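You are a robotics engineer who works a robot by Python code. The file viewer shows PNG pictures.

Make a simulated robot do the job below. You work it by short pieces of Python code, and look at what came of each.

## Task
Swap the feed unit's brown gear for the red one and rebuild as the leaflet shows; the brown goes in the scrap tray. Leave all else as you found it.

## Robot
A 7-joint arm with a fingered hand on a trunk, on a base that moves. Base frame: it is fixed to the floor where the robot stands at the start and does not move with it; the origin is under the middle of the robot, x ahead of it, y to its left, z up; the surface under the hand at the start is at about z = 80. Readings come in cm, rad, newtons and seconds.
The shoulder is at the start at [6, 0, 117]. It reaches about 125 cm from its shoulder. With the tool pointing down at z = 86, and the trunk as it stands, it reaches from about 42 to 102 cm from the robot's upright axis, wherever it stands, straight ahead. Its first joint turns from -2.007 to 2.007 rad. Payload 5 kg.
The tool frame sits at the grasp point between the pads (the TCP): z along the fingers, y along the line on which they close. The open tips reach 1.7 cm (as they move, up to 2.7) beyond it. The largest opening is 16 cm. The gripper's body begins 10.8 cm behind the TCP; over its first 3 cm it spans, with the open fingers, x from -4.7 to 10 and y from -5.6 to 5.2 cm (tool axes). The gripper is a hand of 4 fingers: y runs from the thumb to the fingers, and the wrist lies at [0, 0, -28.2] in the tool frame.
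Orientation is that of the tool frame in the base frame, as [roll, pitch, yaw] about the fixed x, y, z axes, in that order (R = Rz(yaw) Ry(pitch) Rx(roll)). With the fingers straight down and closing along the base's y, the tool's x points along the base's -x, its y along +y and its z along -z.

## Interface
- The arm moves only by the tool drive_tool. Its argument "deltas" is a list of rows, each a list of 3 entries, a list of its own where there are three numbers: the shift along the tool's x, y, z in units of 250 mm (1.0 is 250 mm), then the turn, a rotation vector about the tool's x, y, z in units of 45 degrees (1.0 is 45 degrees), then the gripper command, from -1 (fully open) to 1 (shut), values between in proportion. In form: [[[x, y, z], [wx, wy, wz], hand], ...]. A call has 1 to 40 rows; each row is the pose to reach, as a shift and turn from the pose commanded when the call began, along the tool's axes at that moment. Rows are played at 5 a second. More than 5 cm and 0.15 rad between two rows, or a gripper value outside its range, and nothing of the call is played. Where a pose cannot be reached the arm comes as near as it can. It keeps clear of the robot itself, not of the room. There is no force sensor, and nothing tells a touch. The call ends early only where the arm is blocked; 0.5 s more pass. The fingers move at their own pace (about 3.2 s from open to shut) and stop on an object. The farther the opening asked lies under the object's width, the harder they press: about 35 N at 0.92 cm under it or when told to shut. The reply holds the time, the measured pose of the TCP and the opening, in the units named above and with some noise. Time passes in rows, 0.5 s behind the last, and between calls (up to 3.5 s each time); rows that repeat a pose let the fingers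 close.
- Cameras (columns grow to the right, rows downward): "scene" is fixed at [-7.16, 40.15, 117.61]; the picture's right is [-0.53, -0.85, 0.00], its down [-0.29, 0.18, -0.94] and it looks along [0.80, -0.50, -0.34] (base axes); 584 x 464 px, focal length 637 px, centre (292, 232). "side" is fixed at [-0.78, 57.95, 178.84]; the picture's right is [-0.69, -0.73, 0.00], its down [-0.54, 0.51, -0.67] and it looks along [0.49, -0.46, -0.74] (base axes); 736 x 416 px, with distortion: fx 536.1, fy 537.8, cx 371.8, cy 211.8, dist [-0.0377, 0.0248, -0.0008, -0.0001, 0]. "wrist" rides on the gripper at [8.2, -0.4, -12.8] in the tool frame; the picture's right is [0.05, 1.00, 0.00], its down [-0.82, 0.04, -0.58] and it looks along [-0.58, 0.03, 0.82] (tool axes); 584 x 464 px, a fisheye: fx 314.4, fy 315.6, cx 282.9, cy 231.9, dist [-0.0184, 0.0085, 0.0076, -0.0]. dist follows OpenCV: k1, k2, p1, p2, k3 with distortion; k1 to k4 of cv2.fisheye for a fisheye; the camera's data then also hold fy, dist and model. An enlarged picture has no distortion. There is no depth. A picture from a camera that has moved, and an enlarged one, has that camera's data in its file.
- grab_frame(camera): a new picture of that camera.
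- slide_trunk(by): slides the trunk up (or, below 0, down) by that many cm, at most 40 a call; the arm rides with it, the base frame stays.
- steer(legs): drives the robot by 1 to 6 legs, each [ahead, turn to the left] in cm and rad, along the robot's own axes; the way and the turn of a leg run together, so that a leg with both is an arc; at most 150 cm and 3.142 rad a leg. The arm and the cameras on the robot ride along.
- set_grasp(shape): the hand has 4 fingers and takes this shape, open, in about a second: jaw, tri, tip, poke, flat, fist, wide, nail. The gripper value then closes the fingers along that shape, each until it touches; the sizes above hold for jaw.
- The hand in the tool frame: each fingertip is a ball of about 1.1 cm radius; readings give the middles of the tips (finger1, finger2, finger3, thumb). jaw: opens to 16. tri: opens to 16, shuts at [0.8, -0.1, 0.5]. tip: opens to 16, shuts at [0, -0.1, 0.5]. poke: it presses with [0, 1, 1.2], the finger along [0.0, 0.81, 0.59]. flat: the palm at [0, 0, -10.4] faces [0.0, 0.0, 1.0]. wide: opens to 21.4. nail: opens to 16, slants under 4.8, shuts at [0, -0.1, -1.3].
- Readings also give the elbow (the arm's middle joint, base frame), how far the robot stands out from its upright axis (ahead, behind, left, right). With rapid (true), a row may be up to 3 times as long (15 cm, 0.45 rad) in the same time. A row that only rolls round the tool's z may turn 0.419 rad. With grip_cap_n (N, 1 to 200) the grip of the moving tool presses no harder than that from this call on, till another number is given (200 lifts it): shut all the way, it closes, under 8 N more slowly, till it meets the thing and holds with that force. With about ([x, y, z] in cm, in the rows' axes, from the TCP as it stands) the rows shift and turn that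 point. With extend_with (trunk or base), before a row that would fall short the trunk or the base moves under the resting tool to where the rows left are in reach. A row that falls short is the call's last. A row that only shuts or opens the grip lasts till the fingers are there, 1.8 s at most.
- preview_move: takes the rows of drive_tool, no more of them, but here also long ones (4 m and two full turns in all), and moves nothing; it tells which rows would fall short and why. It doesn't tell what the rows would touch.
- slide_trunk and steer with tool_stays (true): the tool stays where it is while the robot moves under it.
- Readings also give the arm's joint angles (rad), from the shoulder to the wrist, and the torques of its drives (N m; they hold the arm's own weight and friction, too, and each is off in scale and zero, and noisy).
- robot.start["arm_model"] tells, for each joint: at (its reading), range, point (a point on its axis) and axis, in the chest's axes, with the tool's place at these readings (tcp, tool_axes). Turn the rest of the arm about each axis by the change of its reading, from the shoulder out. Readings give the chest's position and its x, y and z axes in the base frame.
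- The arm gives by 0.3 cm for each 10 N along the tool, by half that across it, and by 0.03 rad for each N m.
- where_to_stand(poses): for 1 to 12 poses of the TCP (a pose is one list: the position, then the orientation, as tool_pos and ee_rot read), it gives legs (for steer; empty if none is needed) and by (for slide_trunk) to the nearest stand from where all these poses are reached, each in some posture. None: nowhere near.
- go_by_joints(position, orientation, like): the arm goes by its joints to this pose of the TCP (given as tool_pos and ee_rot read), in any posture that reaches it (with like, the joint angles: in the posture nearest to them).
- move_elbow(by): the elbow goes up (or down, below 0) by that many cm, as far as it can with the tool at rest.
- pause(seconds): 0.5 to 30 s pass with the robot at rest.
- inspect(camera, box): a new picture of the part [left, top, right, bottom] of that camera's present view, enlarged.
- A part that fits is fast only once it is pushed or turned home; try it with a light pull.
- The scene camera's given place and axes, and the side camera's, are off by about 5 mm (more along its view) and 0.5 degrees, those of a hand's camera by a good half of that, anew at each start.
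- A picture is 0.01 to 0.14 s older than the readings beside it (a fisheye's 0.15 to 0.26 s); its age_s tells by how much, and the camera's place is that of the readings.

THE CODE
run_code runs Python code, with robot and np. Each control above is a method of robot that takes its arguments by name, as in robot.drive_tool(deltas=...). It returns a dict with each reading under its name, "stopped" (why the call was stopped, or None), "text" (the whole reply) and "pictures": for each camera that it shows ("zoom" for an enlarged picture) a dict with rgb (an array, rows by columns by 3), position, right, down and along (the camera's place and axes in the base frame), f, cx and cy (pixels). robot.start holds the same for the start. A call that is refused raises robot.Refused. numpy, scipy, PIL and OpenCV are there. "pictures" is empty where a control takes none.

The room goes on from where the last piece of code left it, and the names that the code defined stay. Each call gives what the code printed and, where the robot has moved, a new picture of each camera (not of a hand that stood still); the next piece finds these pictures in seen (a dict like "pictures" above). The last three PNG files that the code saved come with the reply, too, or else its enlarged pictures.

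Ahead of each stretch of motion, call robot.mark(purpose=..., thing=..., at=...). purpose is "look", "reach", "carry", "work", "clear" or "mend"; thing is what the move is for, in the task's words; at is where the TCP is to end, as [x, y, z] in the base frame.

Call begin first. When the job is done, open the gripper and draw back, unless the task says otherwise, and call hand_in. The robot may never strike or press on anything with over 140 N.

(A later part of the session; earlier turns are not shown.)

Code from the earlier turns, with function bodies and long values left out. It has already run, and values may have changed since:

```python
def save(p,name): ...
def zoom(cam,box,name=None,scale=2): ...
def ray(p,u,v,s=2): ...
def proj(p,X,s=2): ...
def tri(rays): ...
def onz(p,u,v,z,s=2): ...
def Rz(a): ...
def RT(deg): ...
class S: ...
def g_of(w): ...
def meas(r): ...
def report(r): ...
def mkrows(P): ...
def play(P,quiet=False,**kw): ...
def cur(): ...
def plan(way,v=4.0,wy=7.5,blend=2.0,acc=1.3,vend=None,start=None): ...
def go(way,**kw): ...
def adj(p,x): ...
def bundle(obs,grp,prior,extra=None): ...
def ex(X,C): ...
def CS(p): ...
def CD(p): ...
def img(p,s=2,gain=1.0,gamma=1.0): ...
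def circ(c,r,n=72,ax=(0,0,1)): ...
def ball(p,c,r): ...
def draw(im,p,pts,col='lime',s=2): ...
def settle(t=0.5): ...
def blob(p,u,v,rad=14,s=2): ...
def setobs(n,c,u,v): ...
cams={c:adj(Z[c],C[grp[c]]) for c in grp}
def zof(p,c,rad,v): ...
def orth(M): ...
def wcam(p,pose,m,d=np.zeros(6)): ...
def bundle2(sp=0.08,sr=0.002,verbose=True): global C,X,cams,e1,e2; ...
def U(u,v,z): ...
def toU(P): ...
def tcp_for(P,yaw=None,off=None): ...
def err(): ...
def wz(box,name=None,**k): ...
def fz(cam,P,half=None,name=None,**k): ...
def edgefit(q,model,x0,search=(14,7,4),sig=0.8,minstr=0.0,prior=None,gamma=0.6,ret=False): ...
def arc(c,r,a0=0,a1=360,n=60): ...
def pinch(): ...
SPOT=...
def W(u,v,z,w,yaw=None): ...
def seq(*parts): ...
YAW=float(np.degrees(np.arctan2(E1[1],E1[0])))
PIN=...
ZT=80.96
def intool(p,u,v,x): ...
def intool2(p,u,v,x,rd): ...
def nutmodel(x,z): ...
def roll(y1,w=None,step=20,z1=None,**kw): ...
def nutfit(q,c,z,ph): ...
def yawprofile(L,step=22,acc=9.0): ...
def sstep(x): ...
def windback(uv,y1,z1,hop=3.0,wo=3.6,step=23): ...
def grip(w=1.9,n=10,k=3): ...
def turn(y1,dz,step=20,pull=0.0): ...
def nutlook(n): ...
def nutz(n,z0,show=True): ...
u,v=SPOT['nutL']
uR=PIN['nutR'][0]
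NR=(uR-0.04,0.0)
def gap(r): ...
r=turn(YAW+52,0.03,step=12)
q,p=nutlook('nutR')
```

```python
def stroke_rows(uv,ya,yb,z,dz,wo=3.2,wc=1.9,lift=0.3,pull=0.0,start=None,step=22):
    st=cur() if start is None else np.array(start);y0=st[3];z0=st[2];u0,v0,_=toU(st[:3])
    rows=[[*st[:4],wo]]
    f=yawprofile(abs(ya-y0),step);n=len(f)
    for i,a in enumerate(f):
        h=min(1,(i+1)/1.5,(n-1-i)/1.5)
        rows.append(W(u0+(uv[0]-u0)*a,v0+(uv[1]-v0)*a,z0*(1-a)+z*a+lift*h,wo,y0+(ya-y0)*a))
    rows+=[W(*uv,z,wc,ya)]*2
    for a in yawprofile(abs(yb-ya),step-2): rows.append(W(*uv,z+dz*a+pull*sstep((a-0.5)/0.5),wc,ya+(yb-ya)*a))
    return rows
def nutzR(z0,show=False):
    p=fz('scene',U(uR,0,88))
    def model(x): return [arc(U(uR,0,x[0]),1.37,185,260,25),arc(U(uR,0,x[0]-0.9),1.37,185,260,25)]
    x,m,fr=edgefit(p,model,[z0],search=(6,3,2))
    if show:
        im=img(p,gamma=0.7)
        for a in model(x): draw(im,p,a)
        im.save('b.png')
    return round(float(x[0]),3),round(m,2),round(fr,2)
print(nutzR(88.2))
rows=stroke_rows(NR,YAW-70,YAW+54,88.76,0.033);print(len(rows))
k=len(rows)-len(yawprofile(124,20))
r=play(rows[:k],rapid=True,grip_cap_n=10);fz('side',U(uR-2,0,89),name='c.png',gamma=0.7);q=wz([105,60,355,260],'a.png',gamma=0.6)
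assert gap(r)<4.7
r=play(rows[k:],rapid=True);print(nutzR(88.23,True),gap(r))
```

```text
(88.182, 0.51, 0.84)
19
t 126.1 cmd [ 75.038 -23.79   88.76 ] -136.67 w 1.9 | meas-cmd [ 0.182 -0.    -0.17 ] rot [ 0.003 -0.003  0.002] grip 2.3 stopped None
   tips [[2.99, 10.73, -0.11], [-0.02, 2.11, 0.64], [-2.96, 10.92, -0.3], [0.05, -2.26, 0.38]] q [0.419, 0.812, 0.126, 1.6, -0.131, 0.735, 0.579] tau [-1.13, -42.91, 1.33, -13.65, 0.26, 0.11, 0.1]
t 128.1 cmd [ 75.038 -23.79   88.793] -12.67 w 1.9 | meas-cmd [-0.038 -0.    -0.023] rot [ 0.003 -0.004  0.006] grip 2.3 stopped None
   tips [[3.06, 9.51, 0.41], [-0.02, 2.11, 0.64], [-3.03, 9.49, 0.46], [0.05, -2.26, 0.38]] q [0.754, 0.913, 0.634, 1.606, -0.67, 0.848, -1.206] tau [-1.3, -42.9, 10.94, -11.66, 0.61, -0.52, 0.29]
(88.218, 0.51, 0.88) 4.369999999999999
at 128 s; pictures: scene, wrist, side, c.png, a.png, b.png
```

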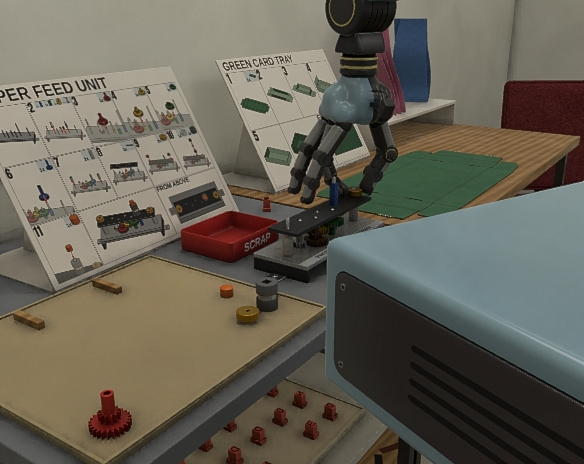

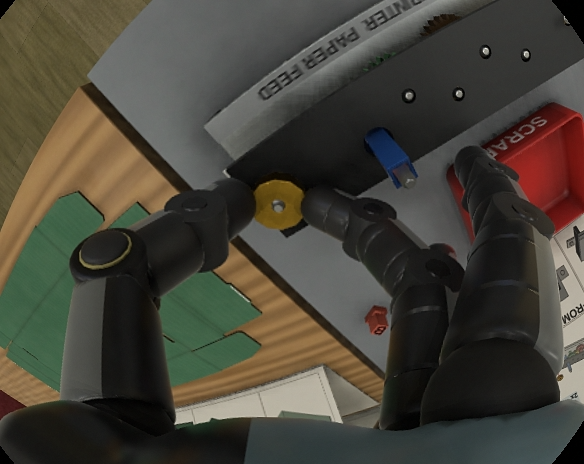

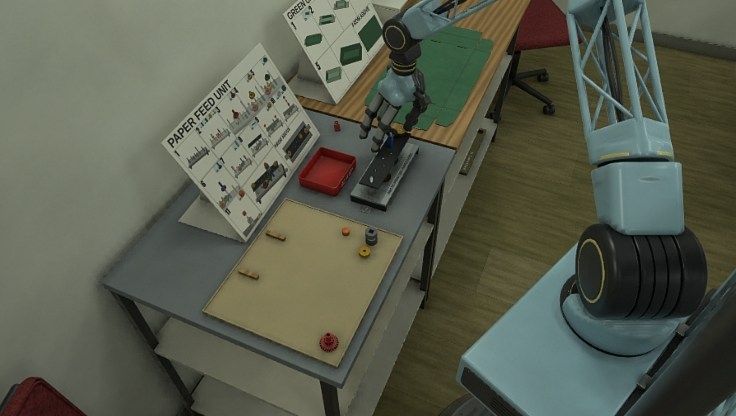

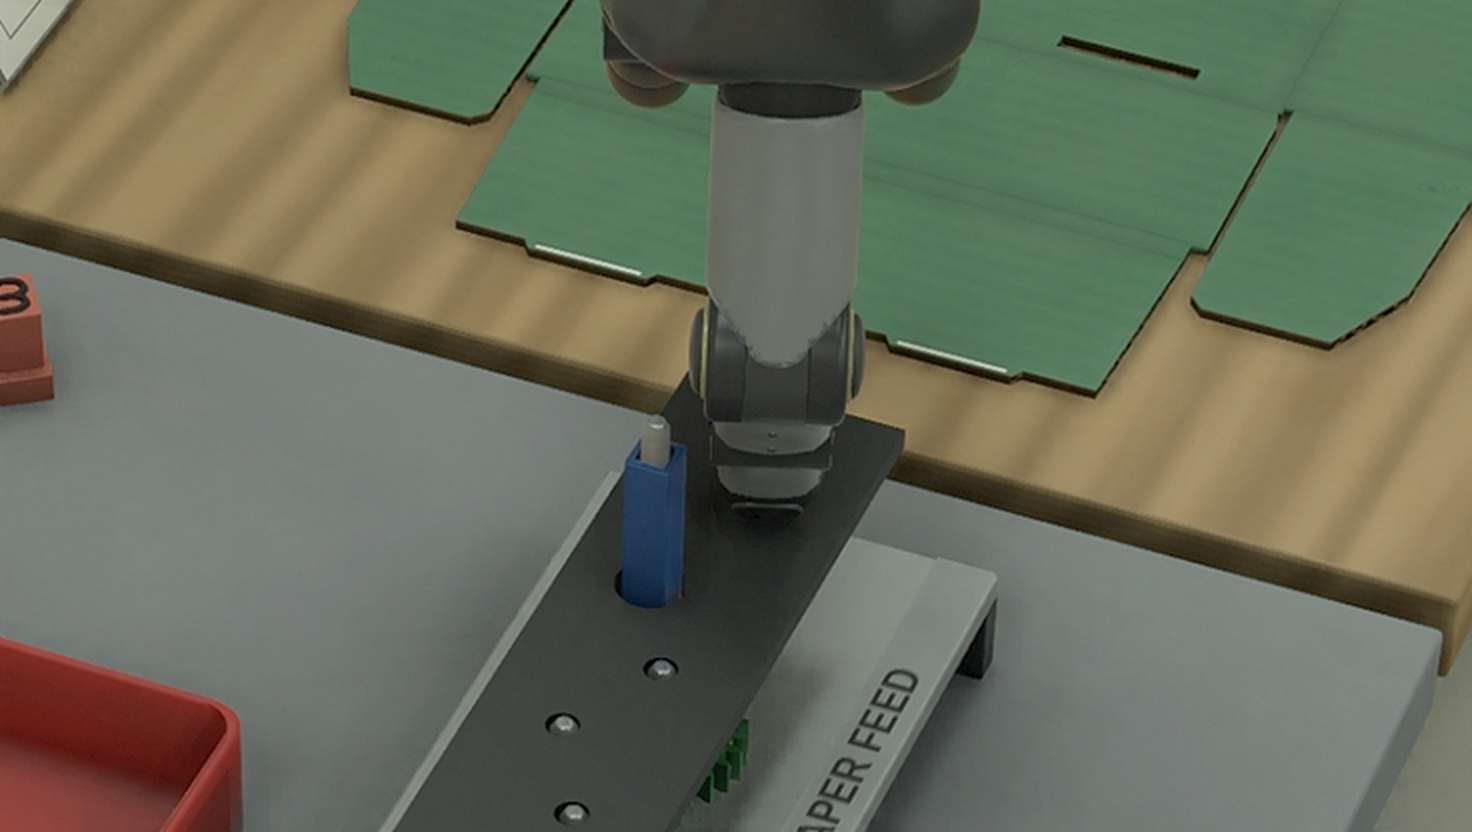

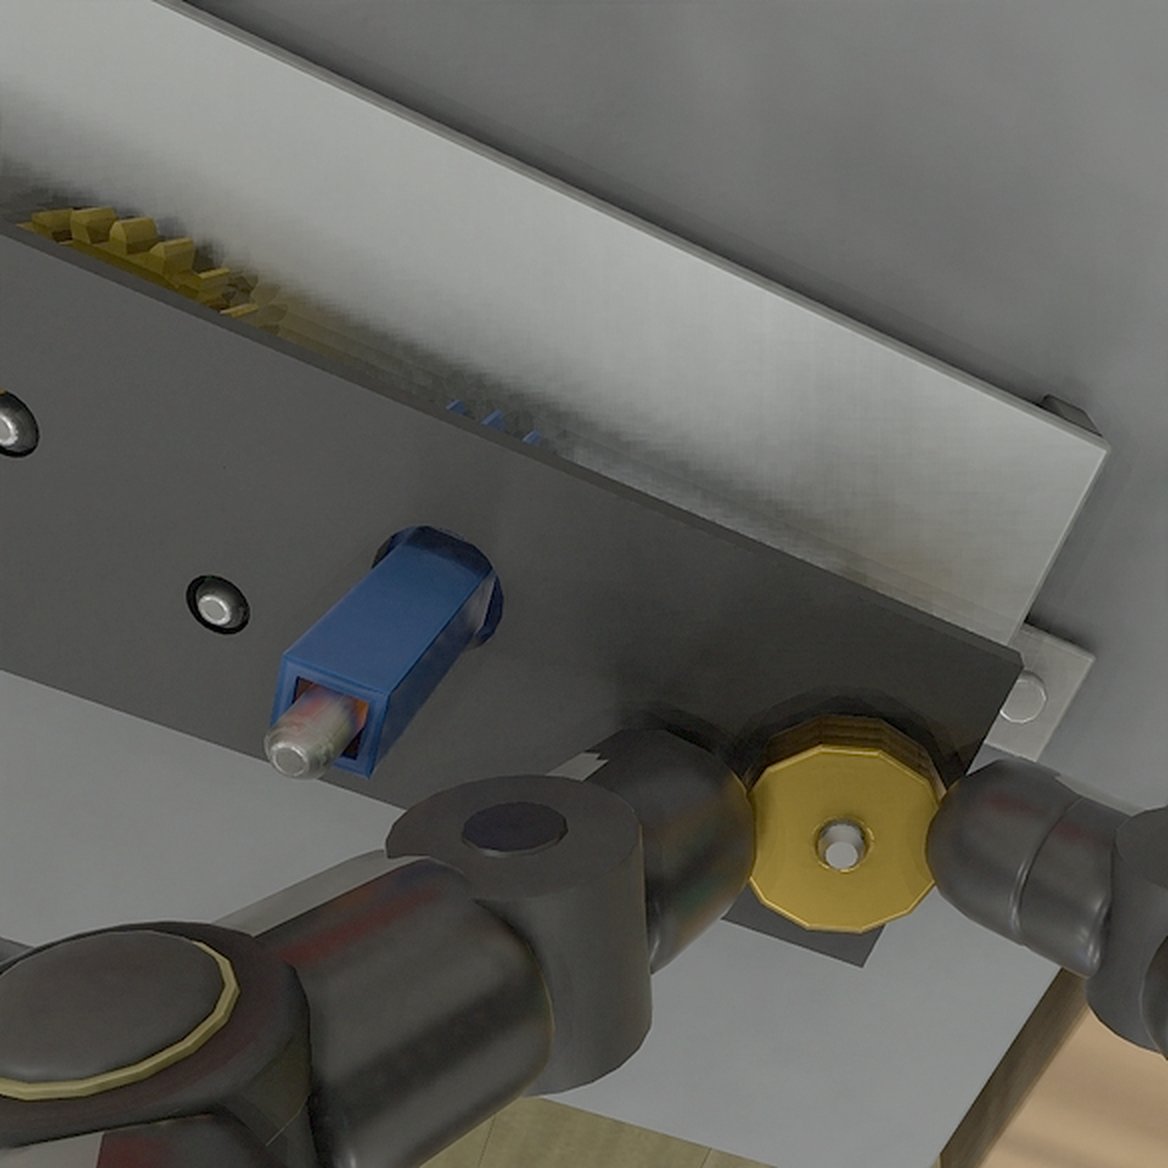

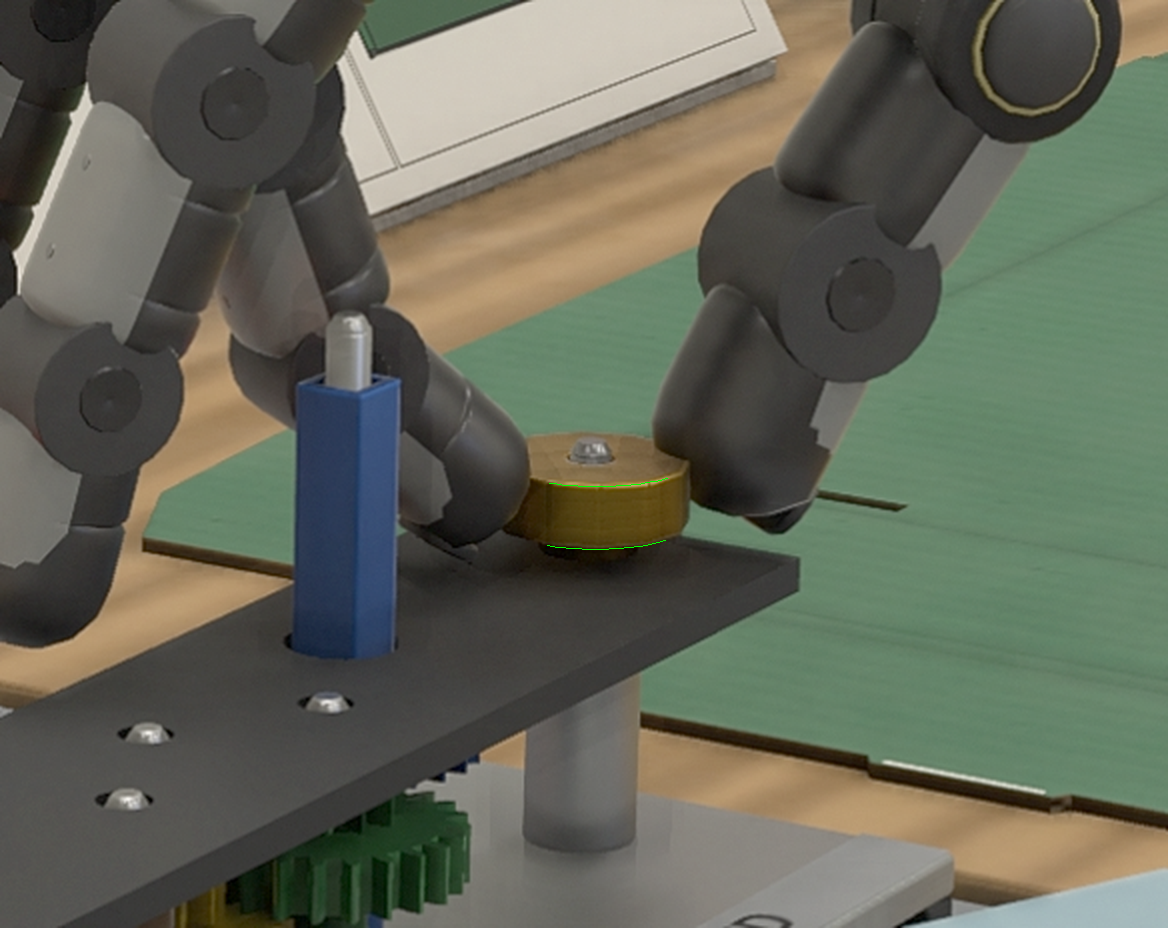

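```python
zn=88.218
for i in range(5):
    z=max(88.76,zn+0.33)
    a=stroke_rows(NR,YAW-70,YAW+54,z,0.033);b=stroke_rows(NR,YAW-70,YAW+54,max(88.76,z+0.03),0.033,start=a[-1],pull=0.2 if i==4 else 0)
    r=play(a+b,rapid=True,quiet=True)
    z2,m,fr=nutzR(zn+0.067,True);print(r['time_s'],z2,m,fr,'dz',round(z2-zn,3),'gap',round(gap(r),2),err())
    ok=abs(z2-zn-0.067)<0.025 and gap(r)>4.2;zn=z2
    if not ok: break
q=wz([205,110,355,260],'a.png',gamma=0.6)
```

```text
138.9 88.286 0.48 0.76 dz 0.068 gap 4.58 [-0.028  0.02  -0.003]
149.7 88.35 0.5 0.9 dz 0.064 gap 4.47 [ 0.062  0.05  -0.113]
160.5 88.418 0.52 0.88 dz 0.068 gap 4.56 [ 0.112 -0.02  -0.103]
171.1 88.487 0.55 0.84 dz 0.069 gap 4.48 [ 0.082  0.05  -0.093]
181.7 88.554 0.54 0.88 dz 0.067 gap 4.48 [ 0.142 -0.03  -0.21 ]
at 182 s; pictures: scene, wrist, side, b.png, a.png
```

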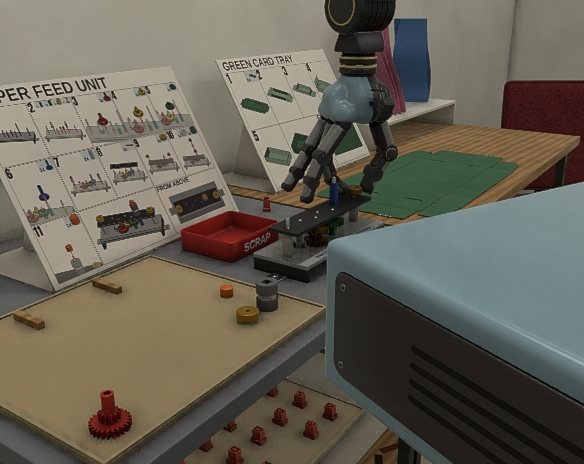

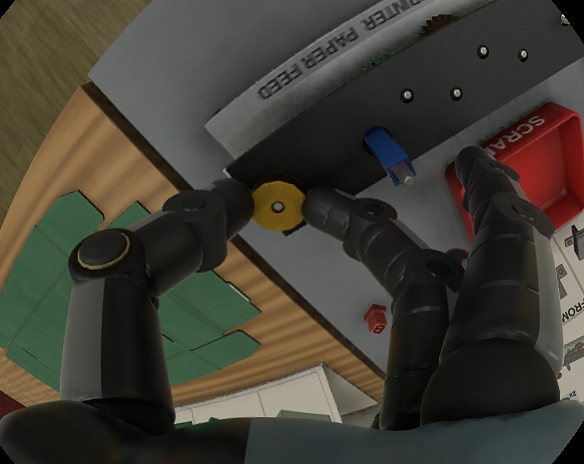

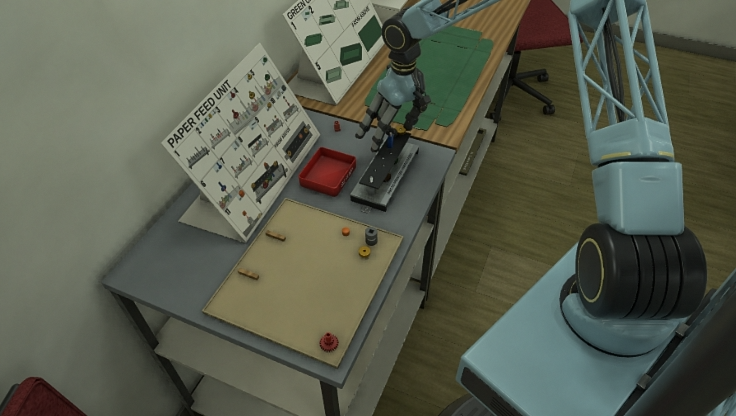

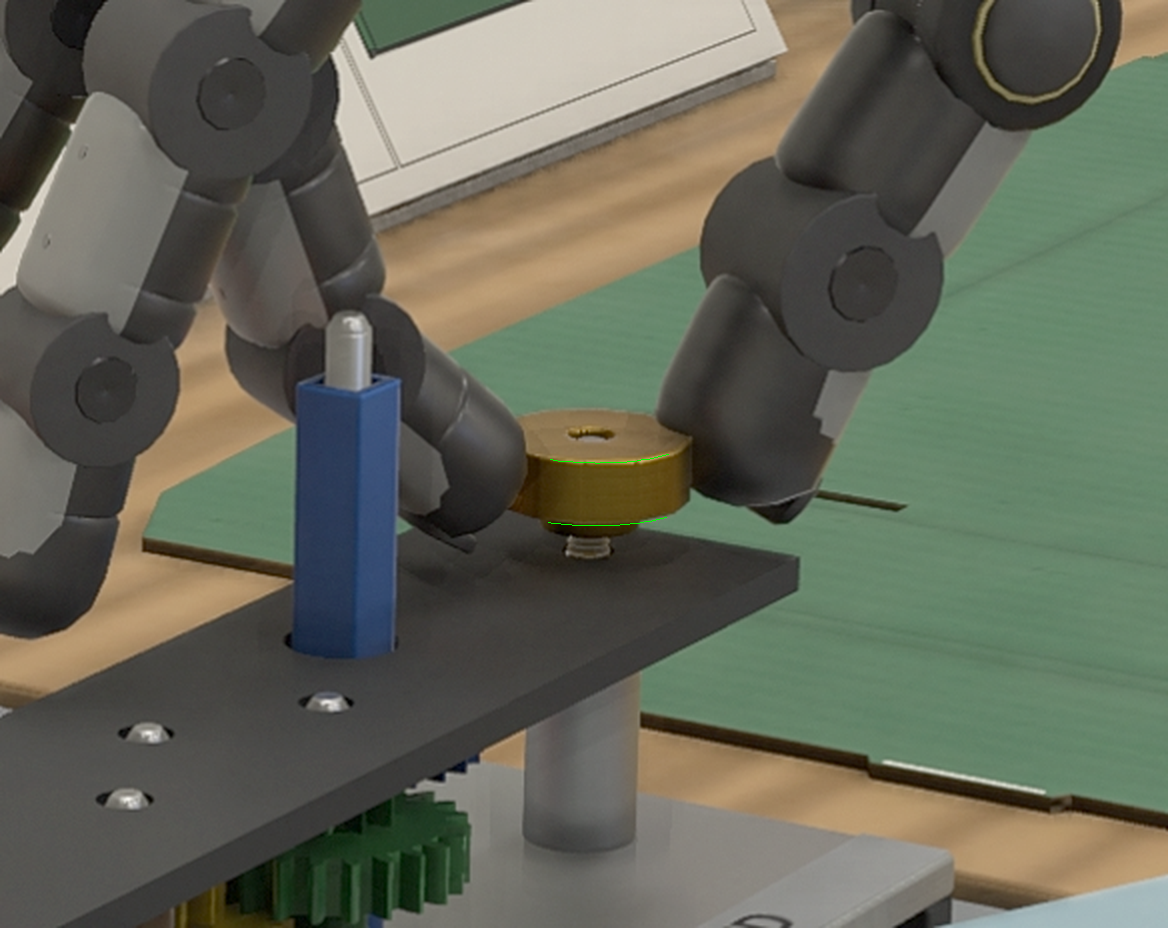

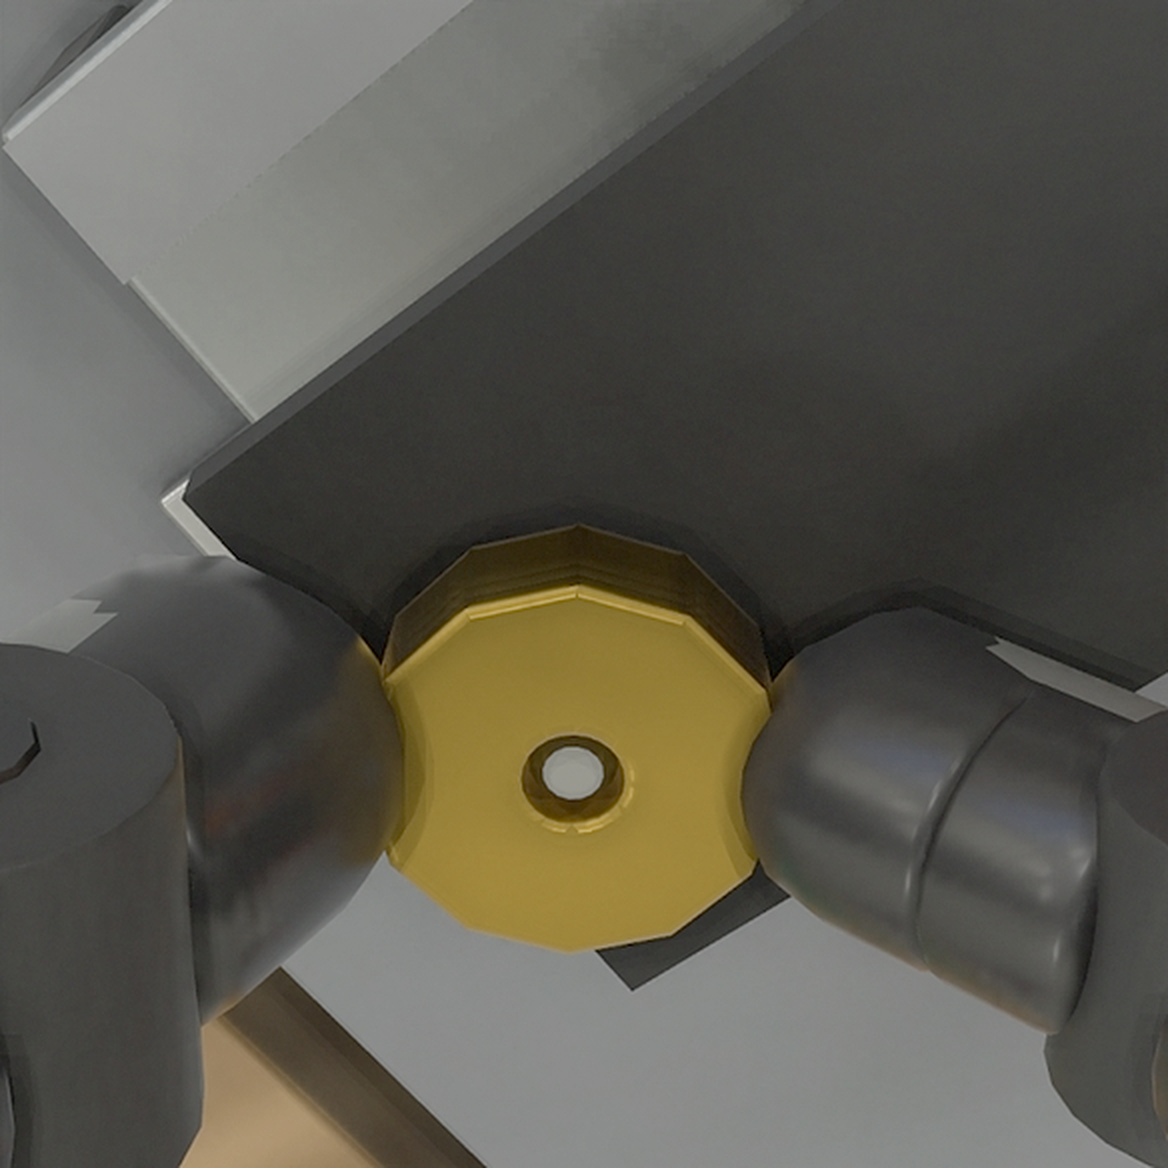

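```python
for i in range(3):
    r=play(stroke_rows(NR,YAW-70,YAW+54,zn+0.4,0.033,pull=0.25),rapid=True,quiet=True)
    z2,m,fr=nutzR(zn+0.08,True);print(r['time_s'],z2,m,fr,'dz',round(z2-zn,3),'gap',round(gap(r),2),err())
    ok=abs(z2-zn-0.034)<0.02 and gap(r)>4.2;zn=z2
    if not ok: break
q=wz([205,110,355,260],'a.png',gamma=0.6)
```

```text
187.4 88.773 0.6 0.8 dz 0.219 gap 4.32 [0.072 0.07  0.093]
at 187 s; pictures: scene, wrist, side, b.png, a.png
```

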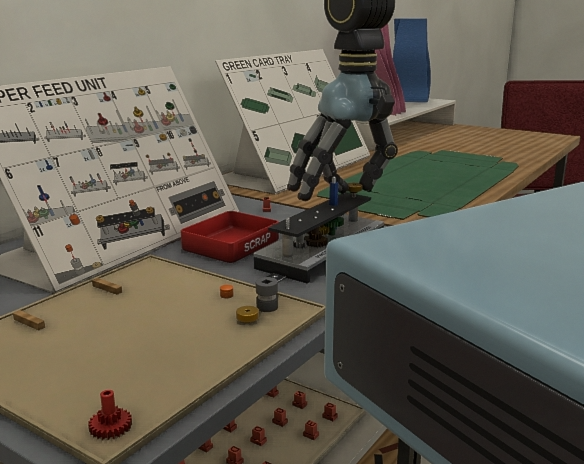

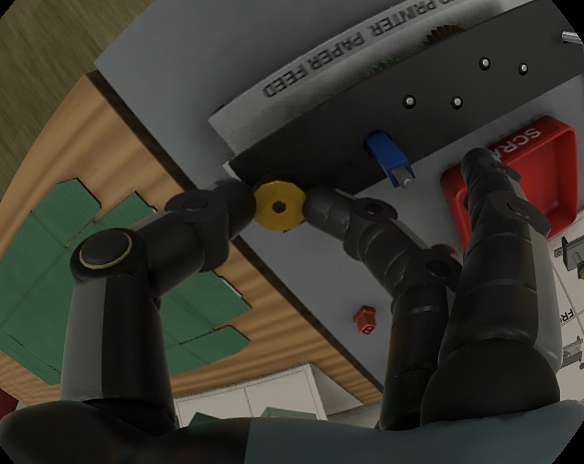

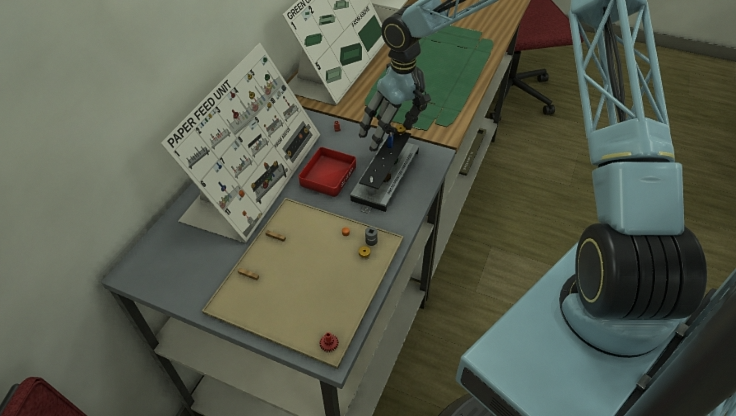

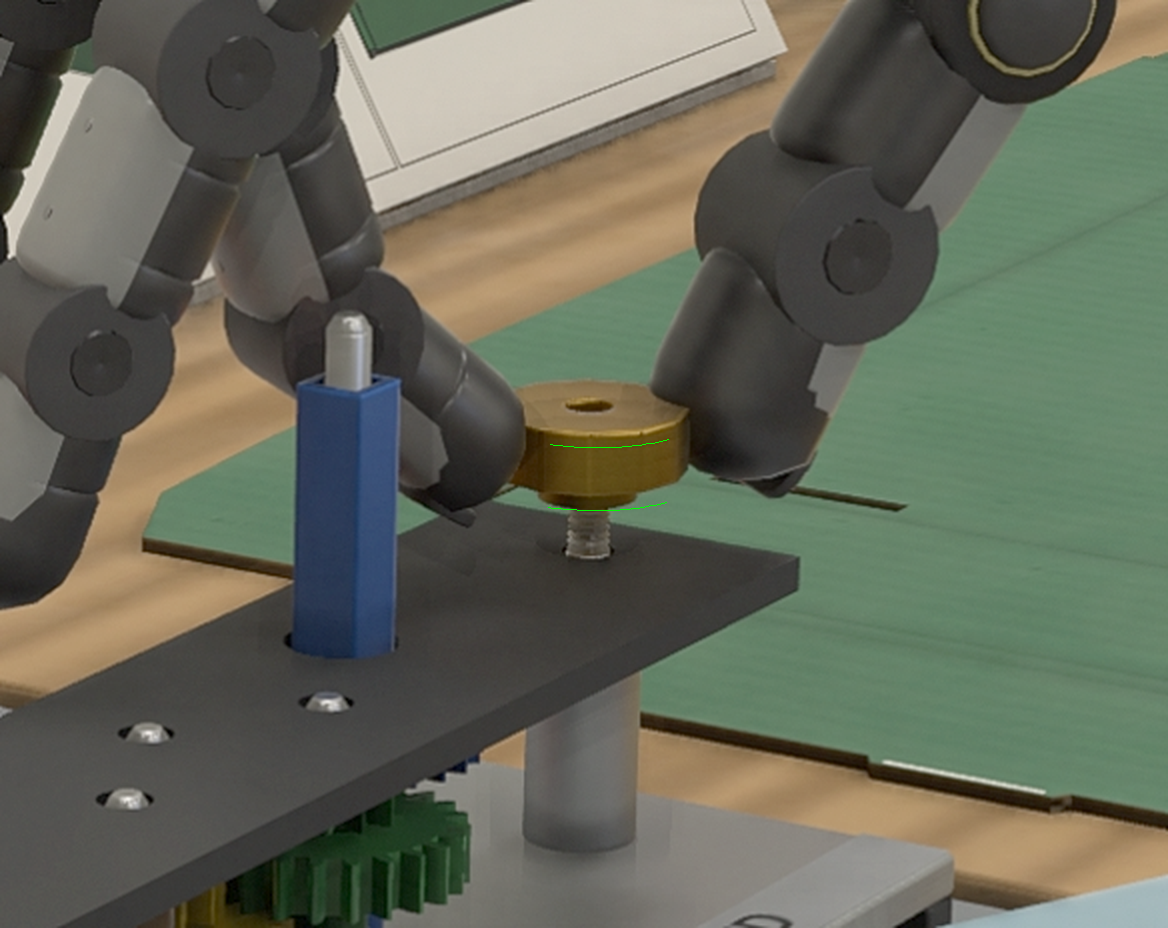

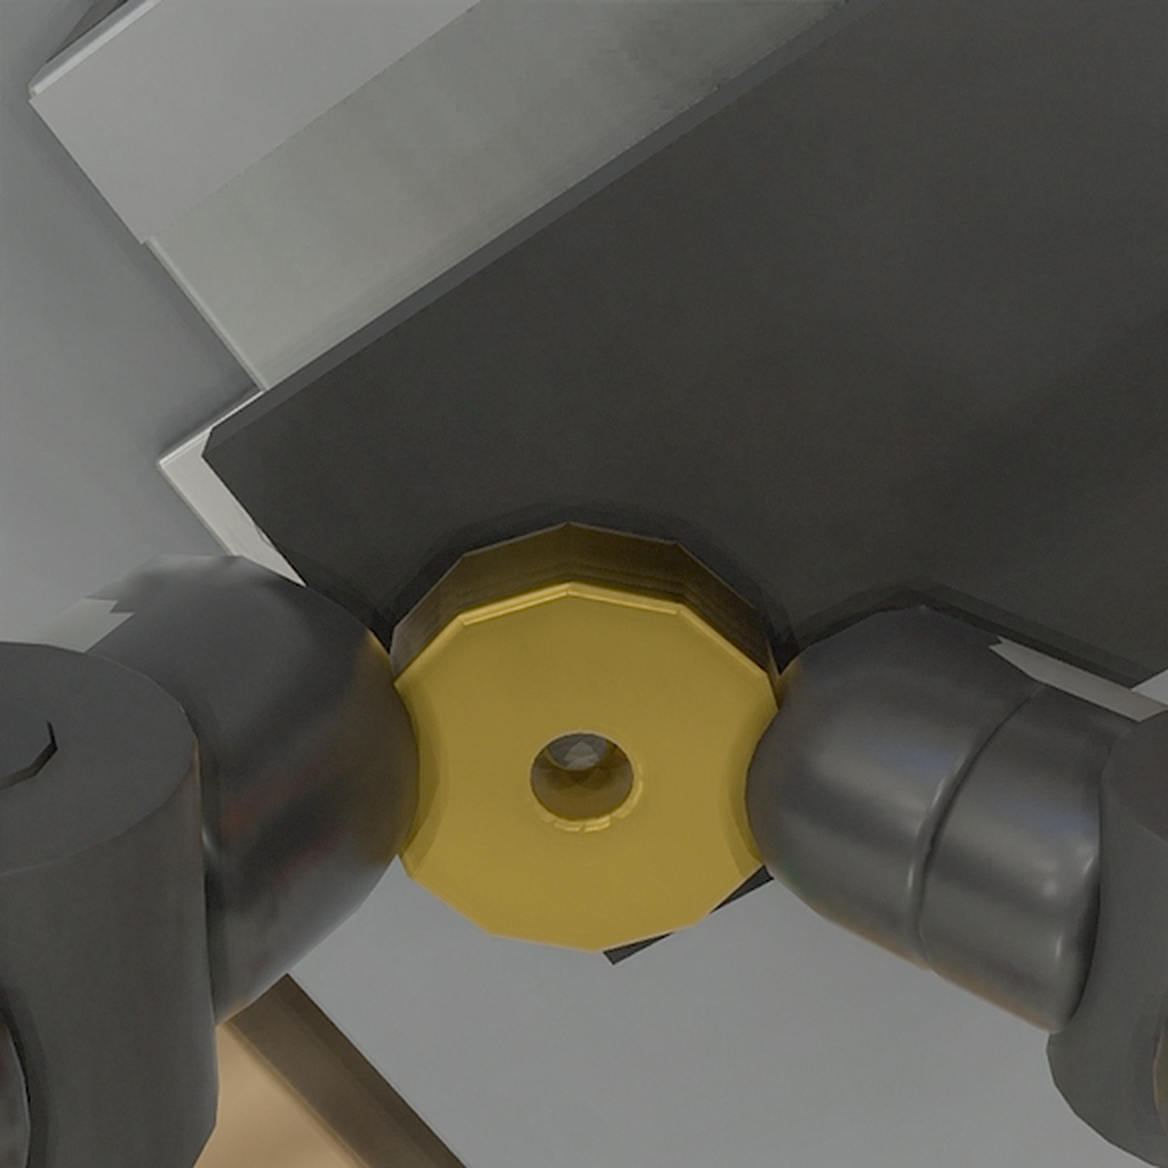

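```python
u,v=SPOT['nutR']
robot.mark(purpose='carry',thing='right nut',at=U(u,v,82.7).tolist())
rows=seq([[*(S.p+[0,0,dz]),S.yaw,1.9] for dz in(0.3,0.9)],dict(way=[W(*NR,95,1.9,YAW+54),W(-10,-3,93,1.9,YAW+5),W(u,v,88,1.9,YAW),W(u,v,82.68,1.9,YAW)],blend=2.2,wy=8,vend=0.5,acc=1.0))
r=play(rows)
assert gap(r)>4.1
robot.mark(purpose='clear',thing='right nut',at=U(u,v,92).tolist())
r=play([W(u,v,82.68,2.8),W(u,v,82.68,3.5),W(u,v,82.75,3.7)],quiet=True)
robot.mark(purpose='reach',thing='top plate',at=U(9,0,87.3).tolist())
r=go([W(u,v,90,4.5),W(-5,-2,96.5,9),W(3,0,97,11)],blend=3)
p=fz('scene',U(u+2,v,82),name='c.png',gamma=0.7)
for a in[(500,330),(700,35),(200,700)]: print('rim outer/inner',toU(onz(cams['t2'],*a,ZT)))
p=fz('scene',U(-26,18,81.5),name='a.png',gamma=0.8);p2=fz('side',U(-26,18,81.5),name='b.png',gamma=0.8)
```

```text
t 192.1 cmd [54.057 10.969 82.68 ] -66.67 w 1.9 | meas-cmd [ 0.093  0.001 -0.05 ] rot [-0.001  0.     0.004] grip 2.29 stopped None
   tips [[2.97, 9.9, 0.31], [0.01, 2.06, 0.6], [-2.94, 9.58, 0.42], [-0.02, -2.26, 0.34]] q [0.028, 0.667, 0.288, 2.238, -0.611, 0.311, 0.377] tau [-1.48, -30.75, 3.19, -8.41, -0.11, -0.08, 0.36]
t 196.5 cmd [68.533 -8.707 97.   ] -66.67 w 11.0 | meas-cmd [ 0.187 -0.053 -0.03 ] rot [ 0.001  0.001 -0.002] grip 8.99 stopped None
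   tips [[3.0, 12.53, -1.55], [0.04, 5.56, 0.6], [-3.04, 12.43, -1.4], [0.04, -5.8, 0.4]] q [0.546, 0.614, 0.529, 1.876, -0.431, 0.766, -0.187] tau [-0.72, -34.52, 5.62, -13.58, 0.05, -0.14, 0.26]
rim outer/inner [-24.593  19.489  80.96 ]
rim outer/inner [-15.7    19.855  80.96 ]
rim outer/inner [-35.118  19.98   80.96 ]
at 197 s; pictures: scene, wrist, side, c.png, a.png, b.png
```

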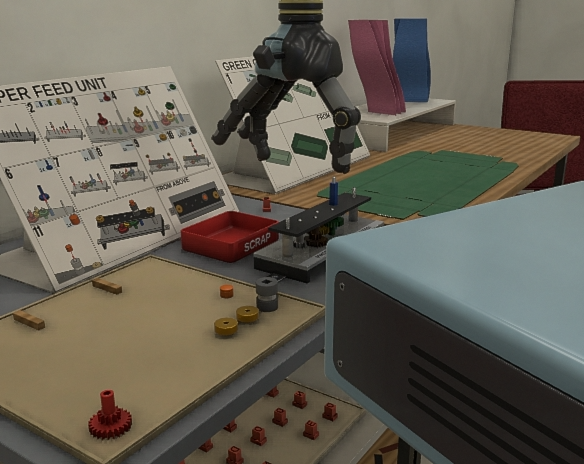

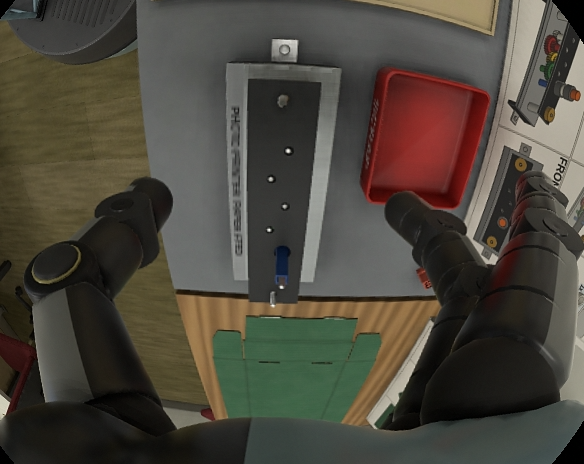

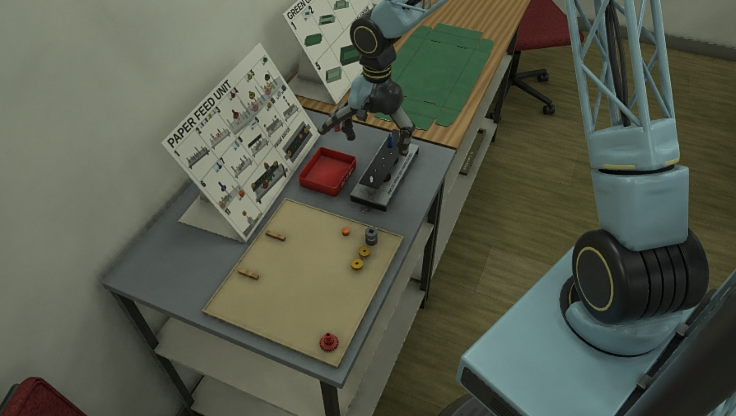

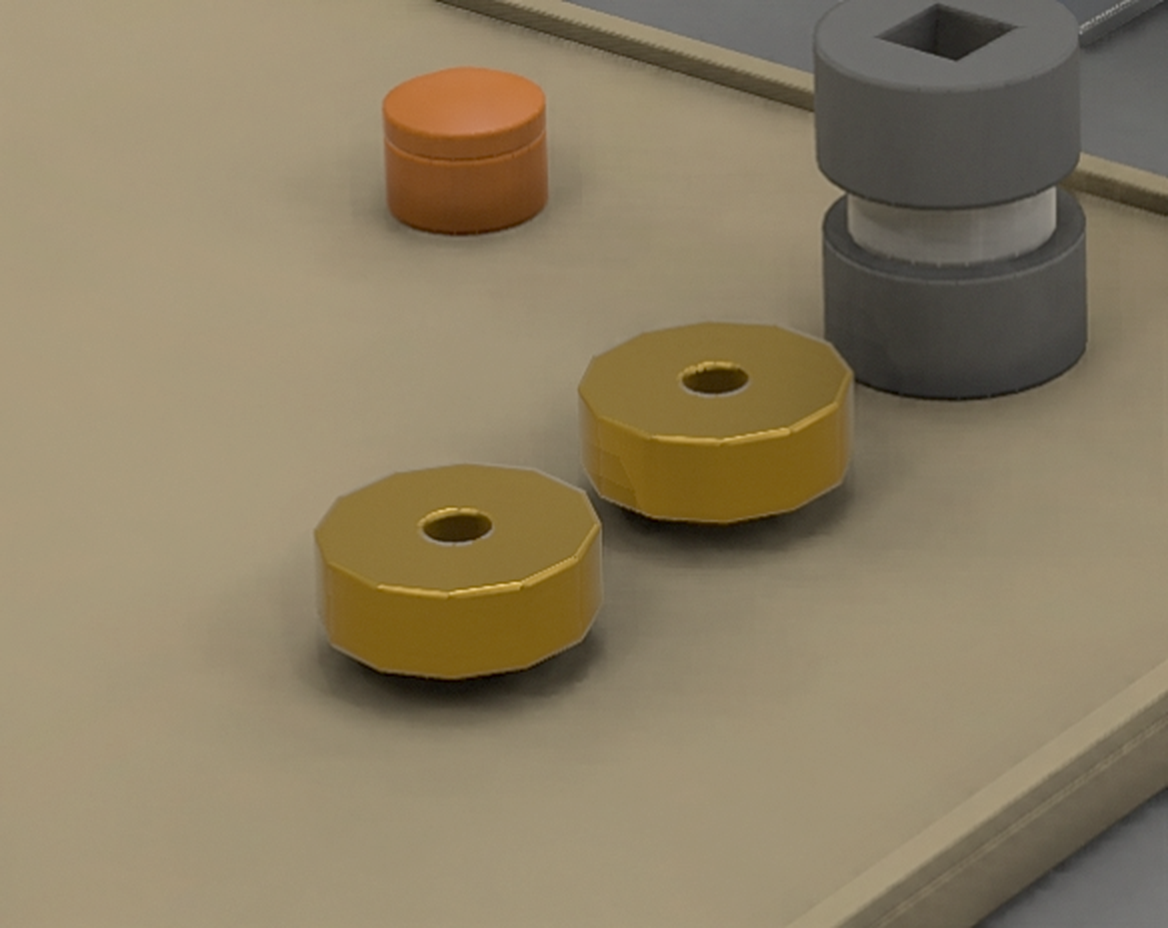

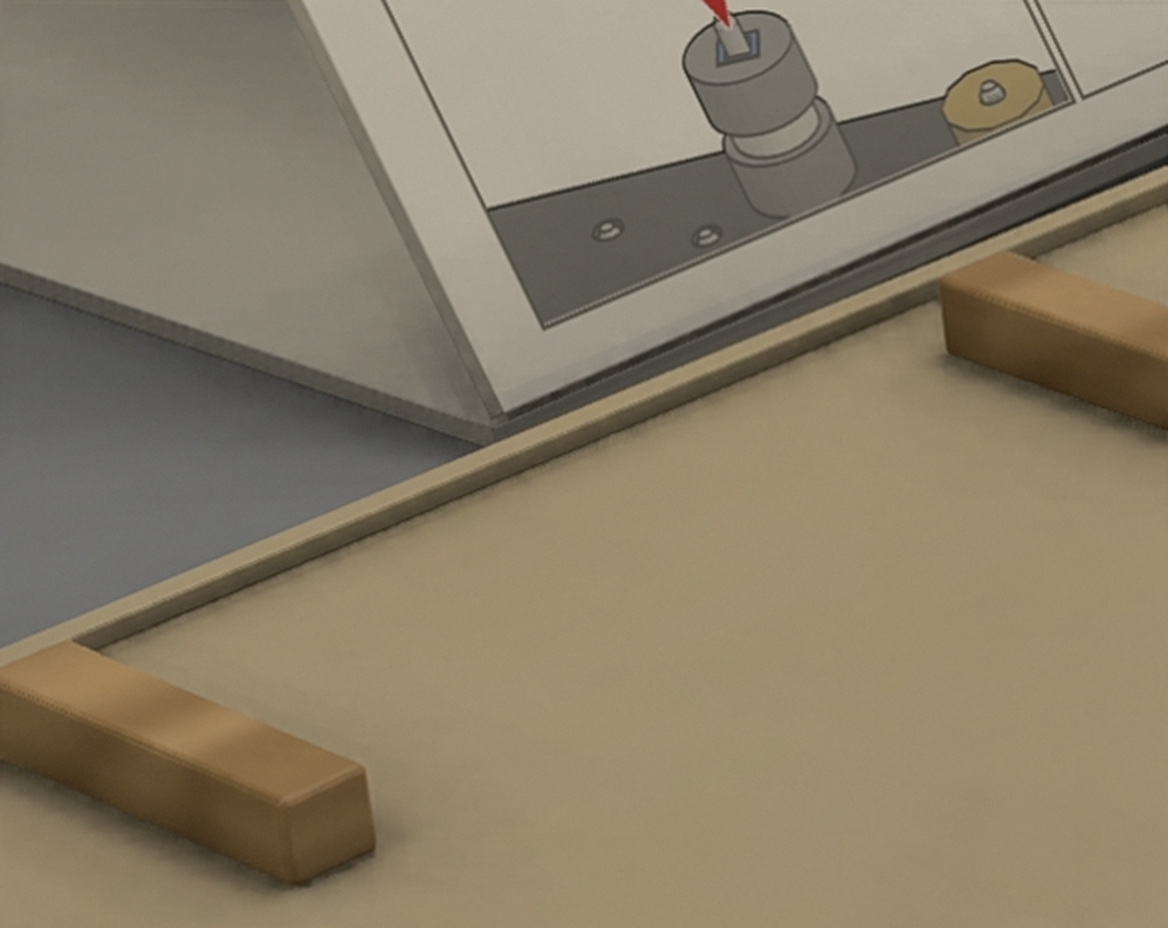

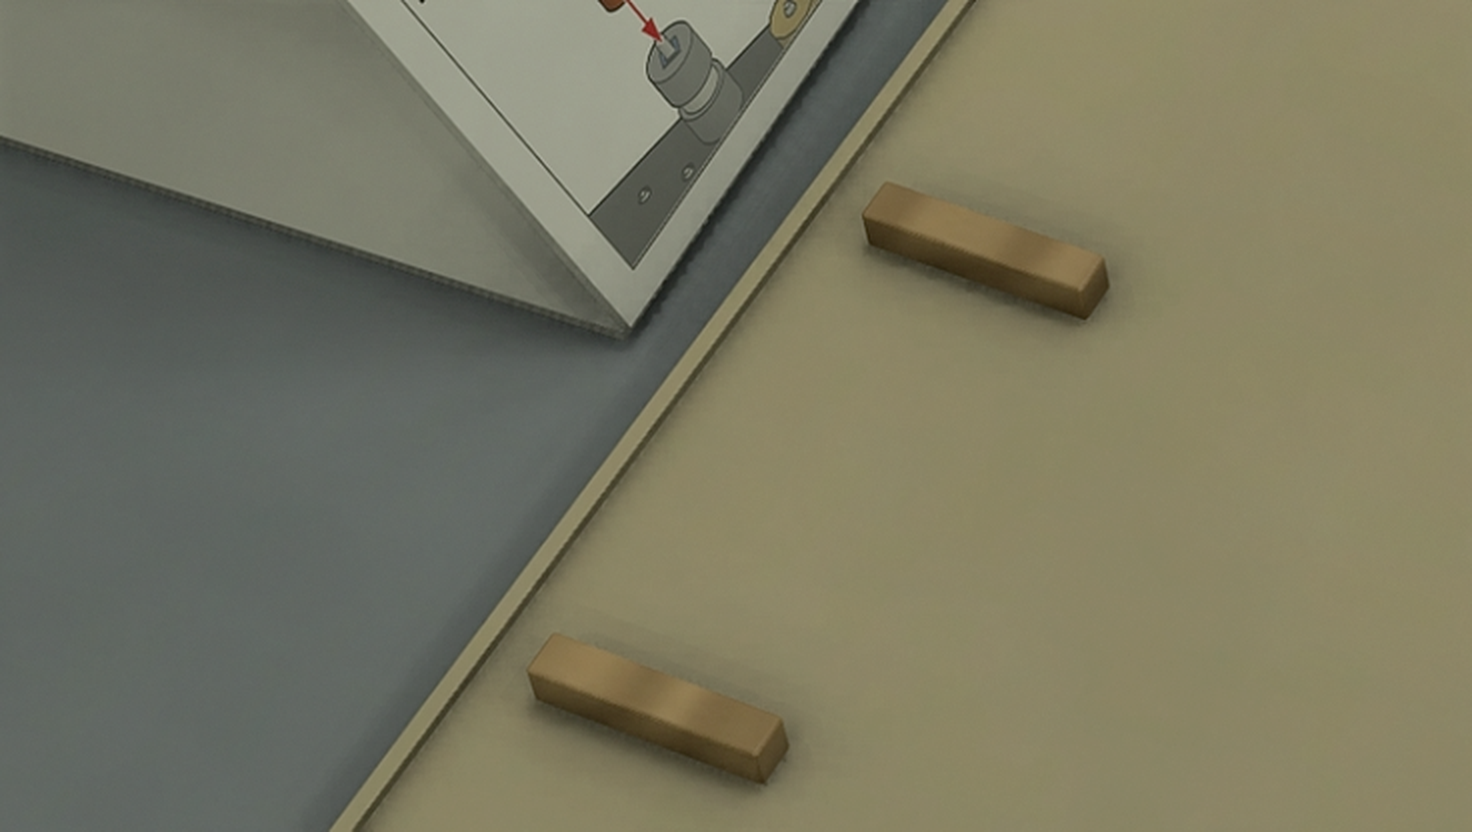

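```python
print(toU(onz(p,600,441,ZT)),toU(onz(p,507,413,80.75)))
r=robot.set_grasp(shape='jaw');S.w=16.0;S.last=r;report(r)
r=go([W(9.0,0.06,94,8.5),W(9.0,0.06,87.3,6.8)],blend=2,vend=0.5)
r=settle()
q=wz([160,40,400,290],'a.png',gamma=0.6);p=fz('scene',U(9,0,87.5),name='b.png',gamma=0.7);fz('side',U(9,0,87.5),name='c.png',gamma=0.7);print(toU(meas(r)[0]))
```

```text
[-24.691  19.679  80.96 ] [-24.532  21.594  80.75 ]
t 197.8 cmd [68.533 -8.707 97.   ] -66.67 w 16.0 | meas-cmd [ 0.167 -0.073 -0.02 ] rot [-0.001  0.    -0.002] grip 15.9 stopped None
   tips [[3.01, 9.18, 0.58], [0.05, 9.0, 0.6], [-2.98, 9.18, 0.62], [0.05, -8.94, 0.42]] q [0.545, 0.614, 0.527, 1.878, -0.433, 0.764, -0.185] tau [-0.73, -33.31, 4.36, -11.84, 0.24, 0.02, 0.08]
t 201.3 cmd [ 70.964 -14.192  87.3  ] -66.67 w 6.8 | meas-cmd [0.006 0.062 0.1  ] rot [-0.001  0.    -0.002] grip 6.99 stopped None
   tips [[3.02, 4.57, 0.61], [0.03, 4.51, 0.61], [-3.04, 4.56, 0.58], [-0.05, -4.66, 0.4]] q [0.534, 0.789, 0.429, 1.799, -0.501, 0.661, -0.22] tau [0.95, -38.8, 5.36, -10.13, 0.32, 0.06, 0.05]
t 201.8 cmd [ 70.964 -14.192  87.3  ] -66.67 w 6.8 | meas-cmd [0.006 0.082 0.08 ] rot [-0.001  0.    -0.002] grip 6.8 stopped None
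   tips [[3.02, 4.42, 0.6], [0.03, 4.51, 0.61], [-3.02, 4.52, 0.58], [-0.06, -4.55, 0.42]] q [0.534, 0.789, 0.429, 1.799, -0.501, 0.661, -0.22] tau [-1.12, -39.76, 5.1, -9.33, 0.26, 0.04, -0.12]
[ 8.927  0.098 87.38 ]
at 202 s; pictures: scene, wrist, side, a.png, b.png, c.png
```

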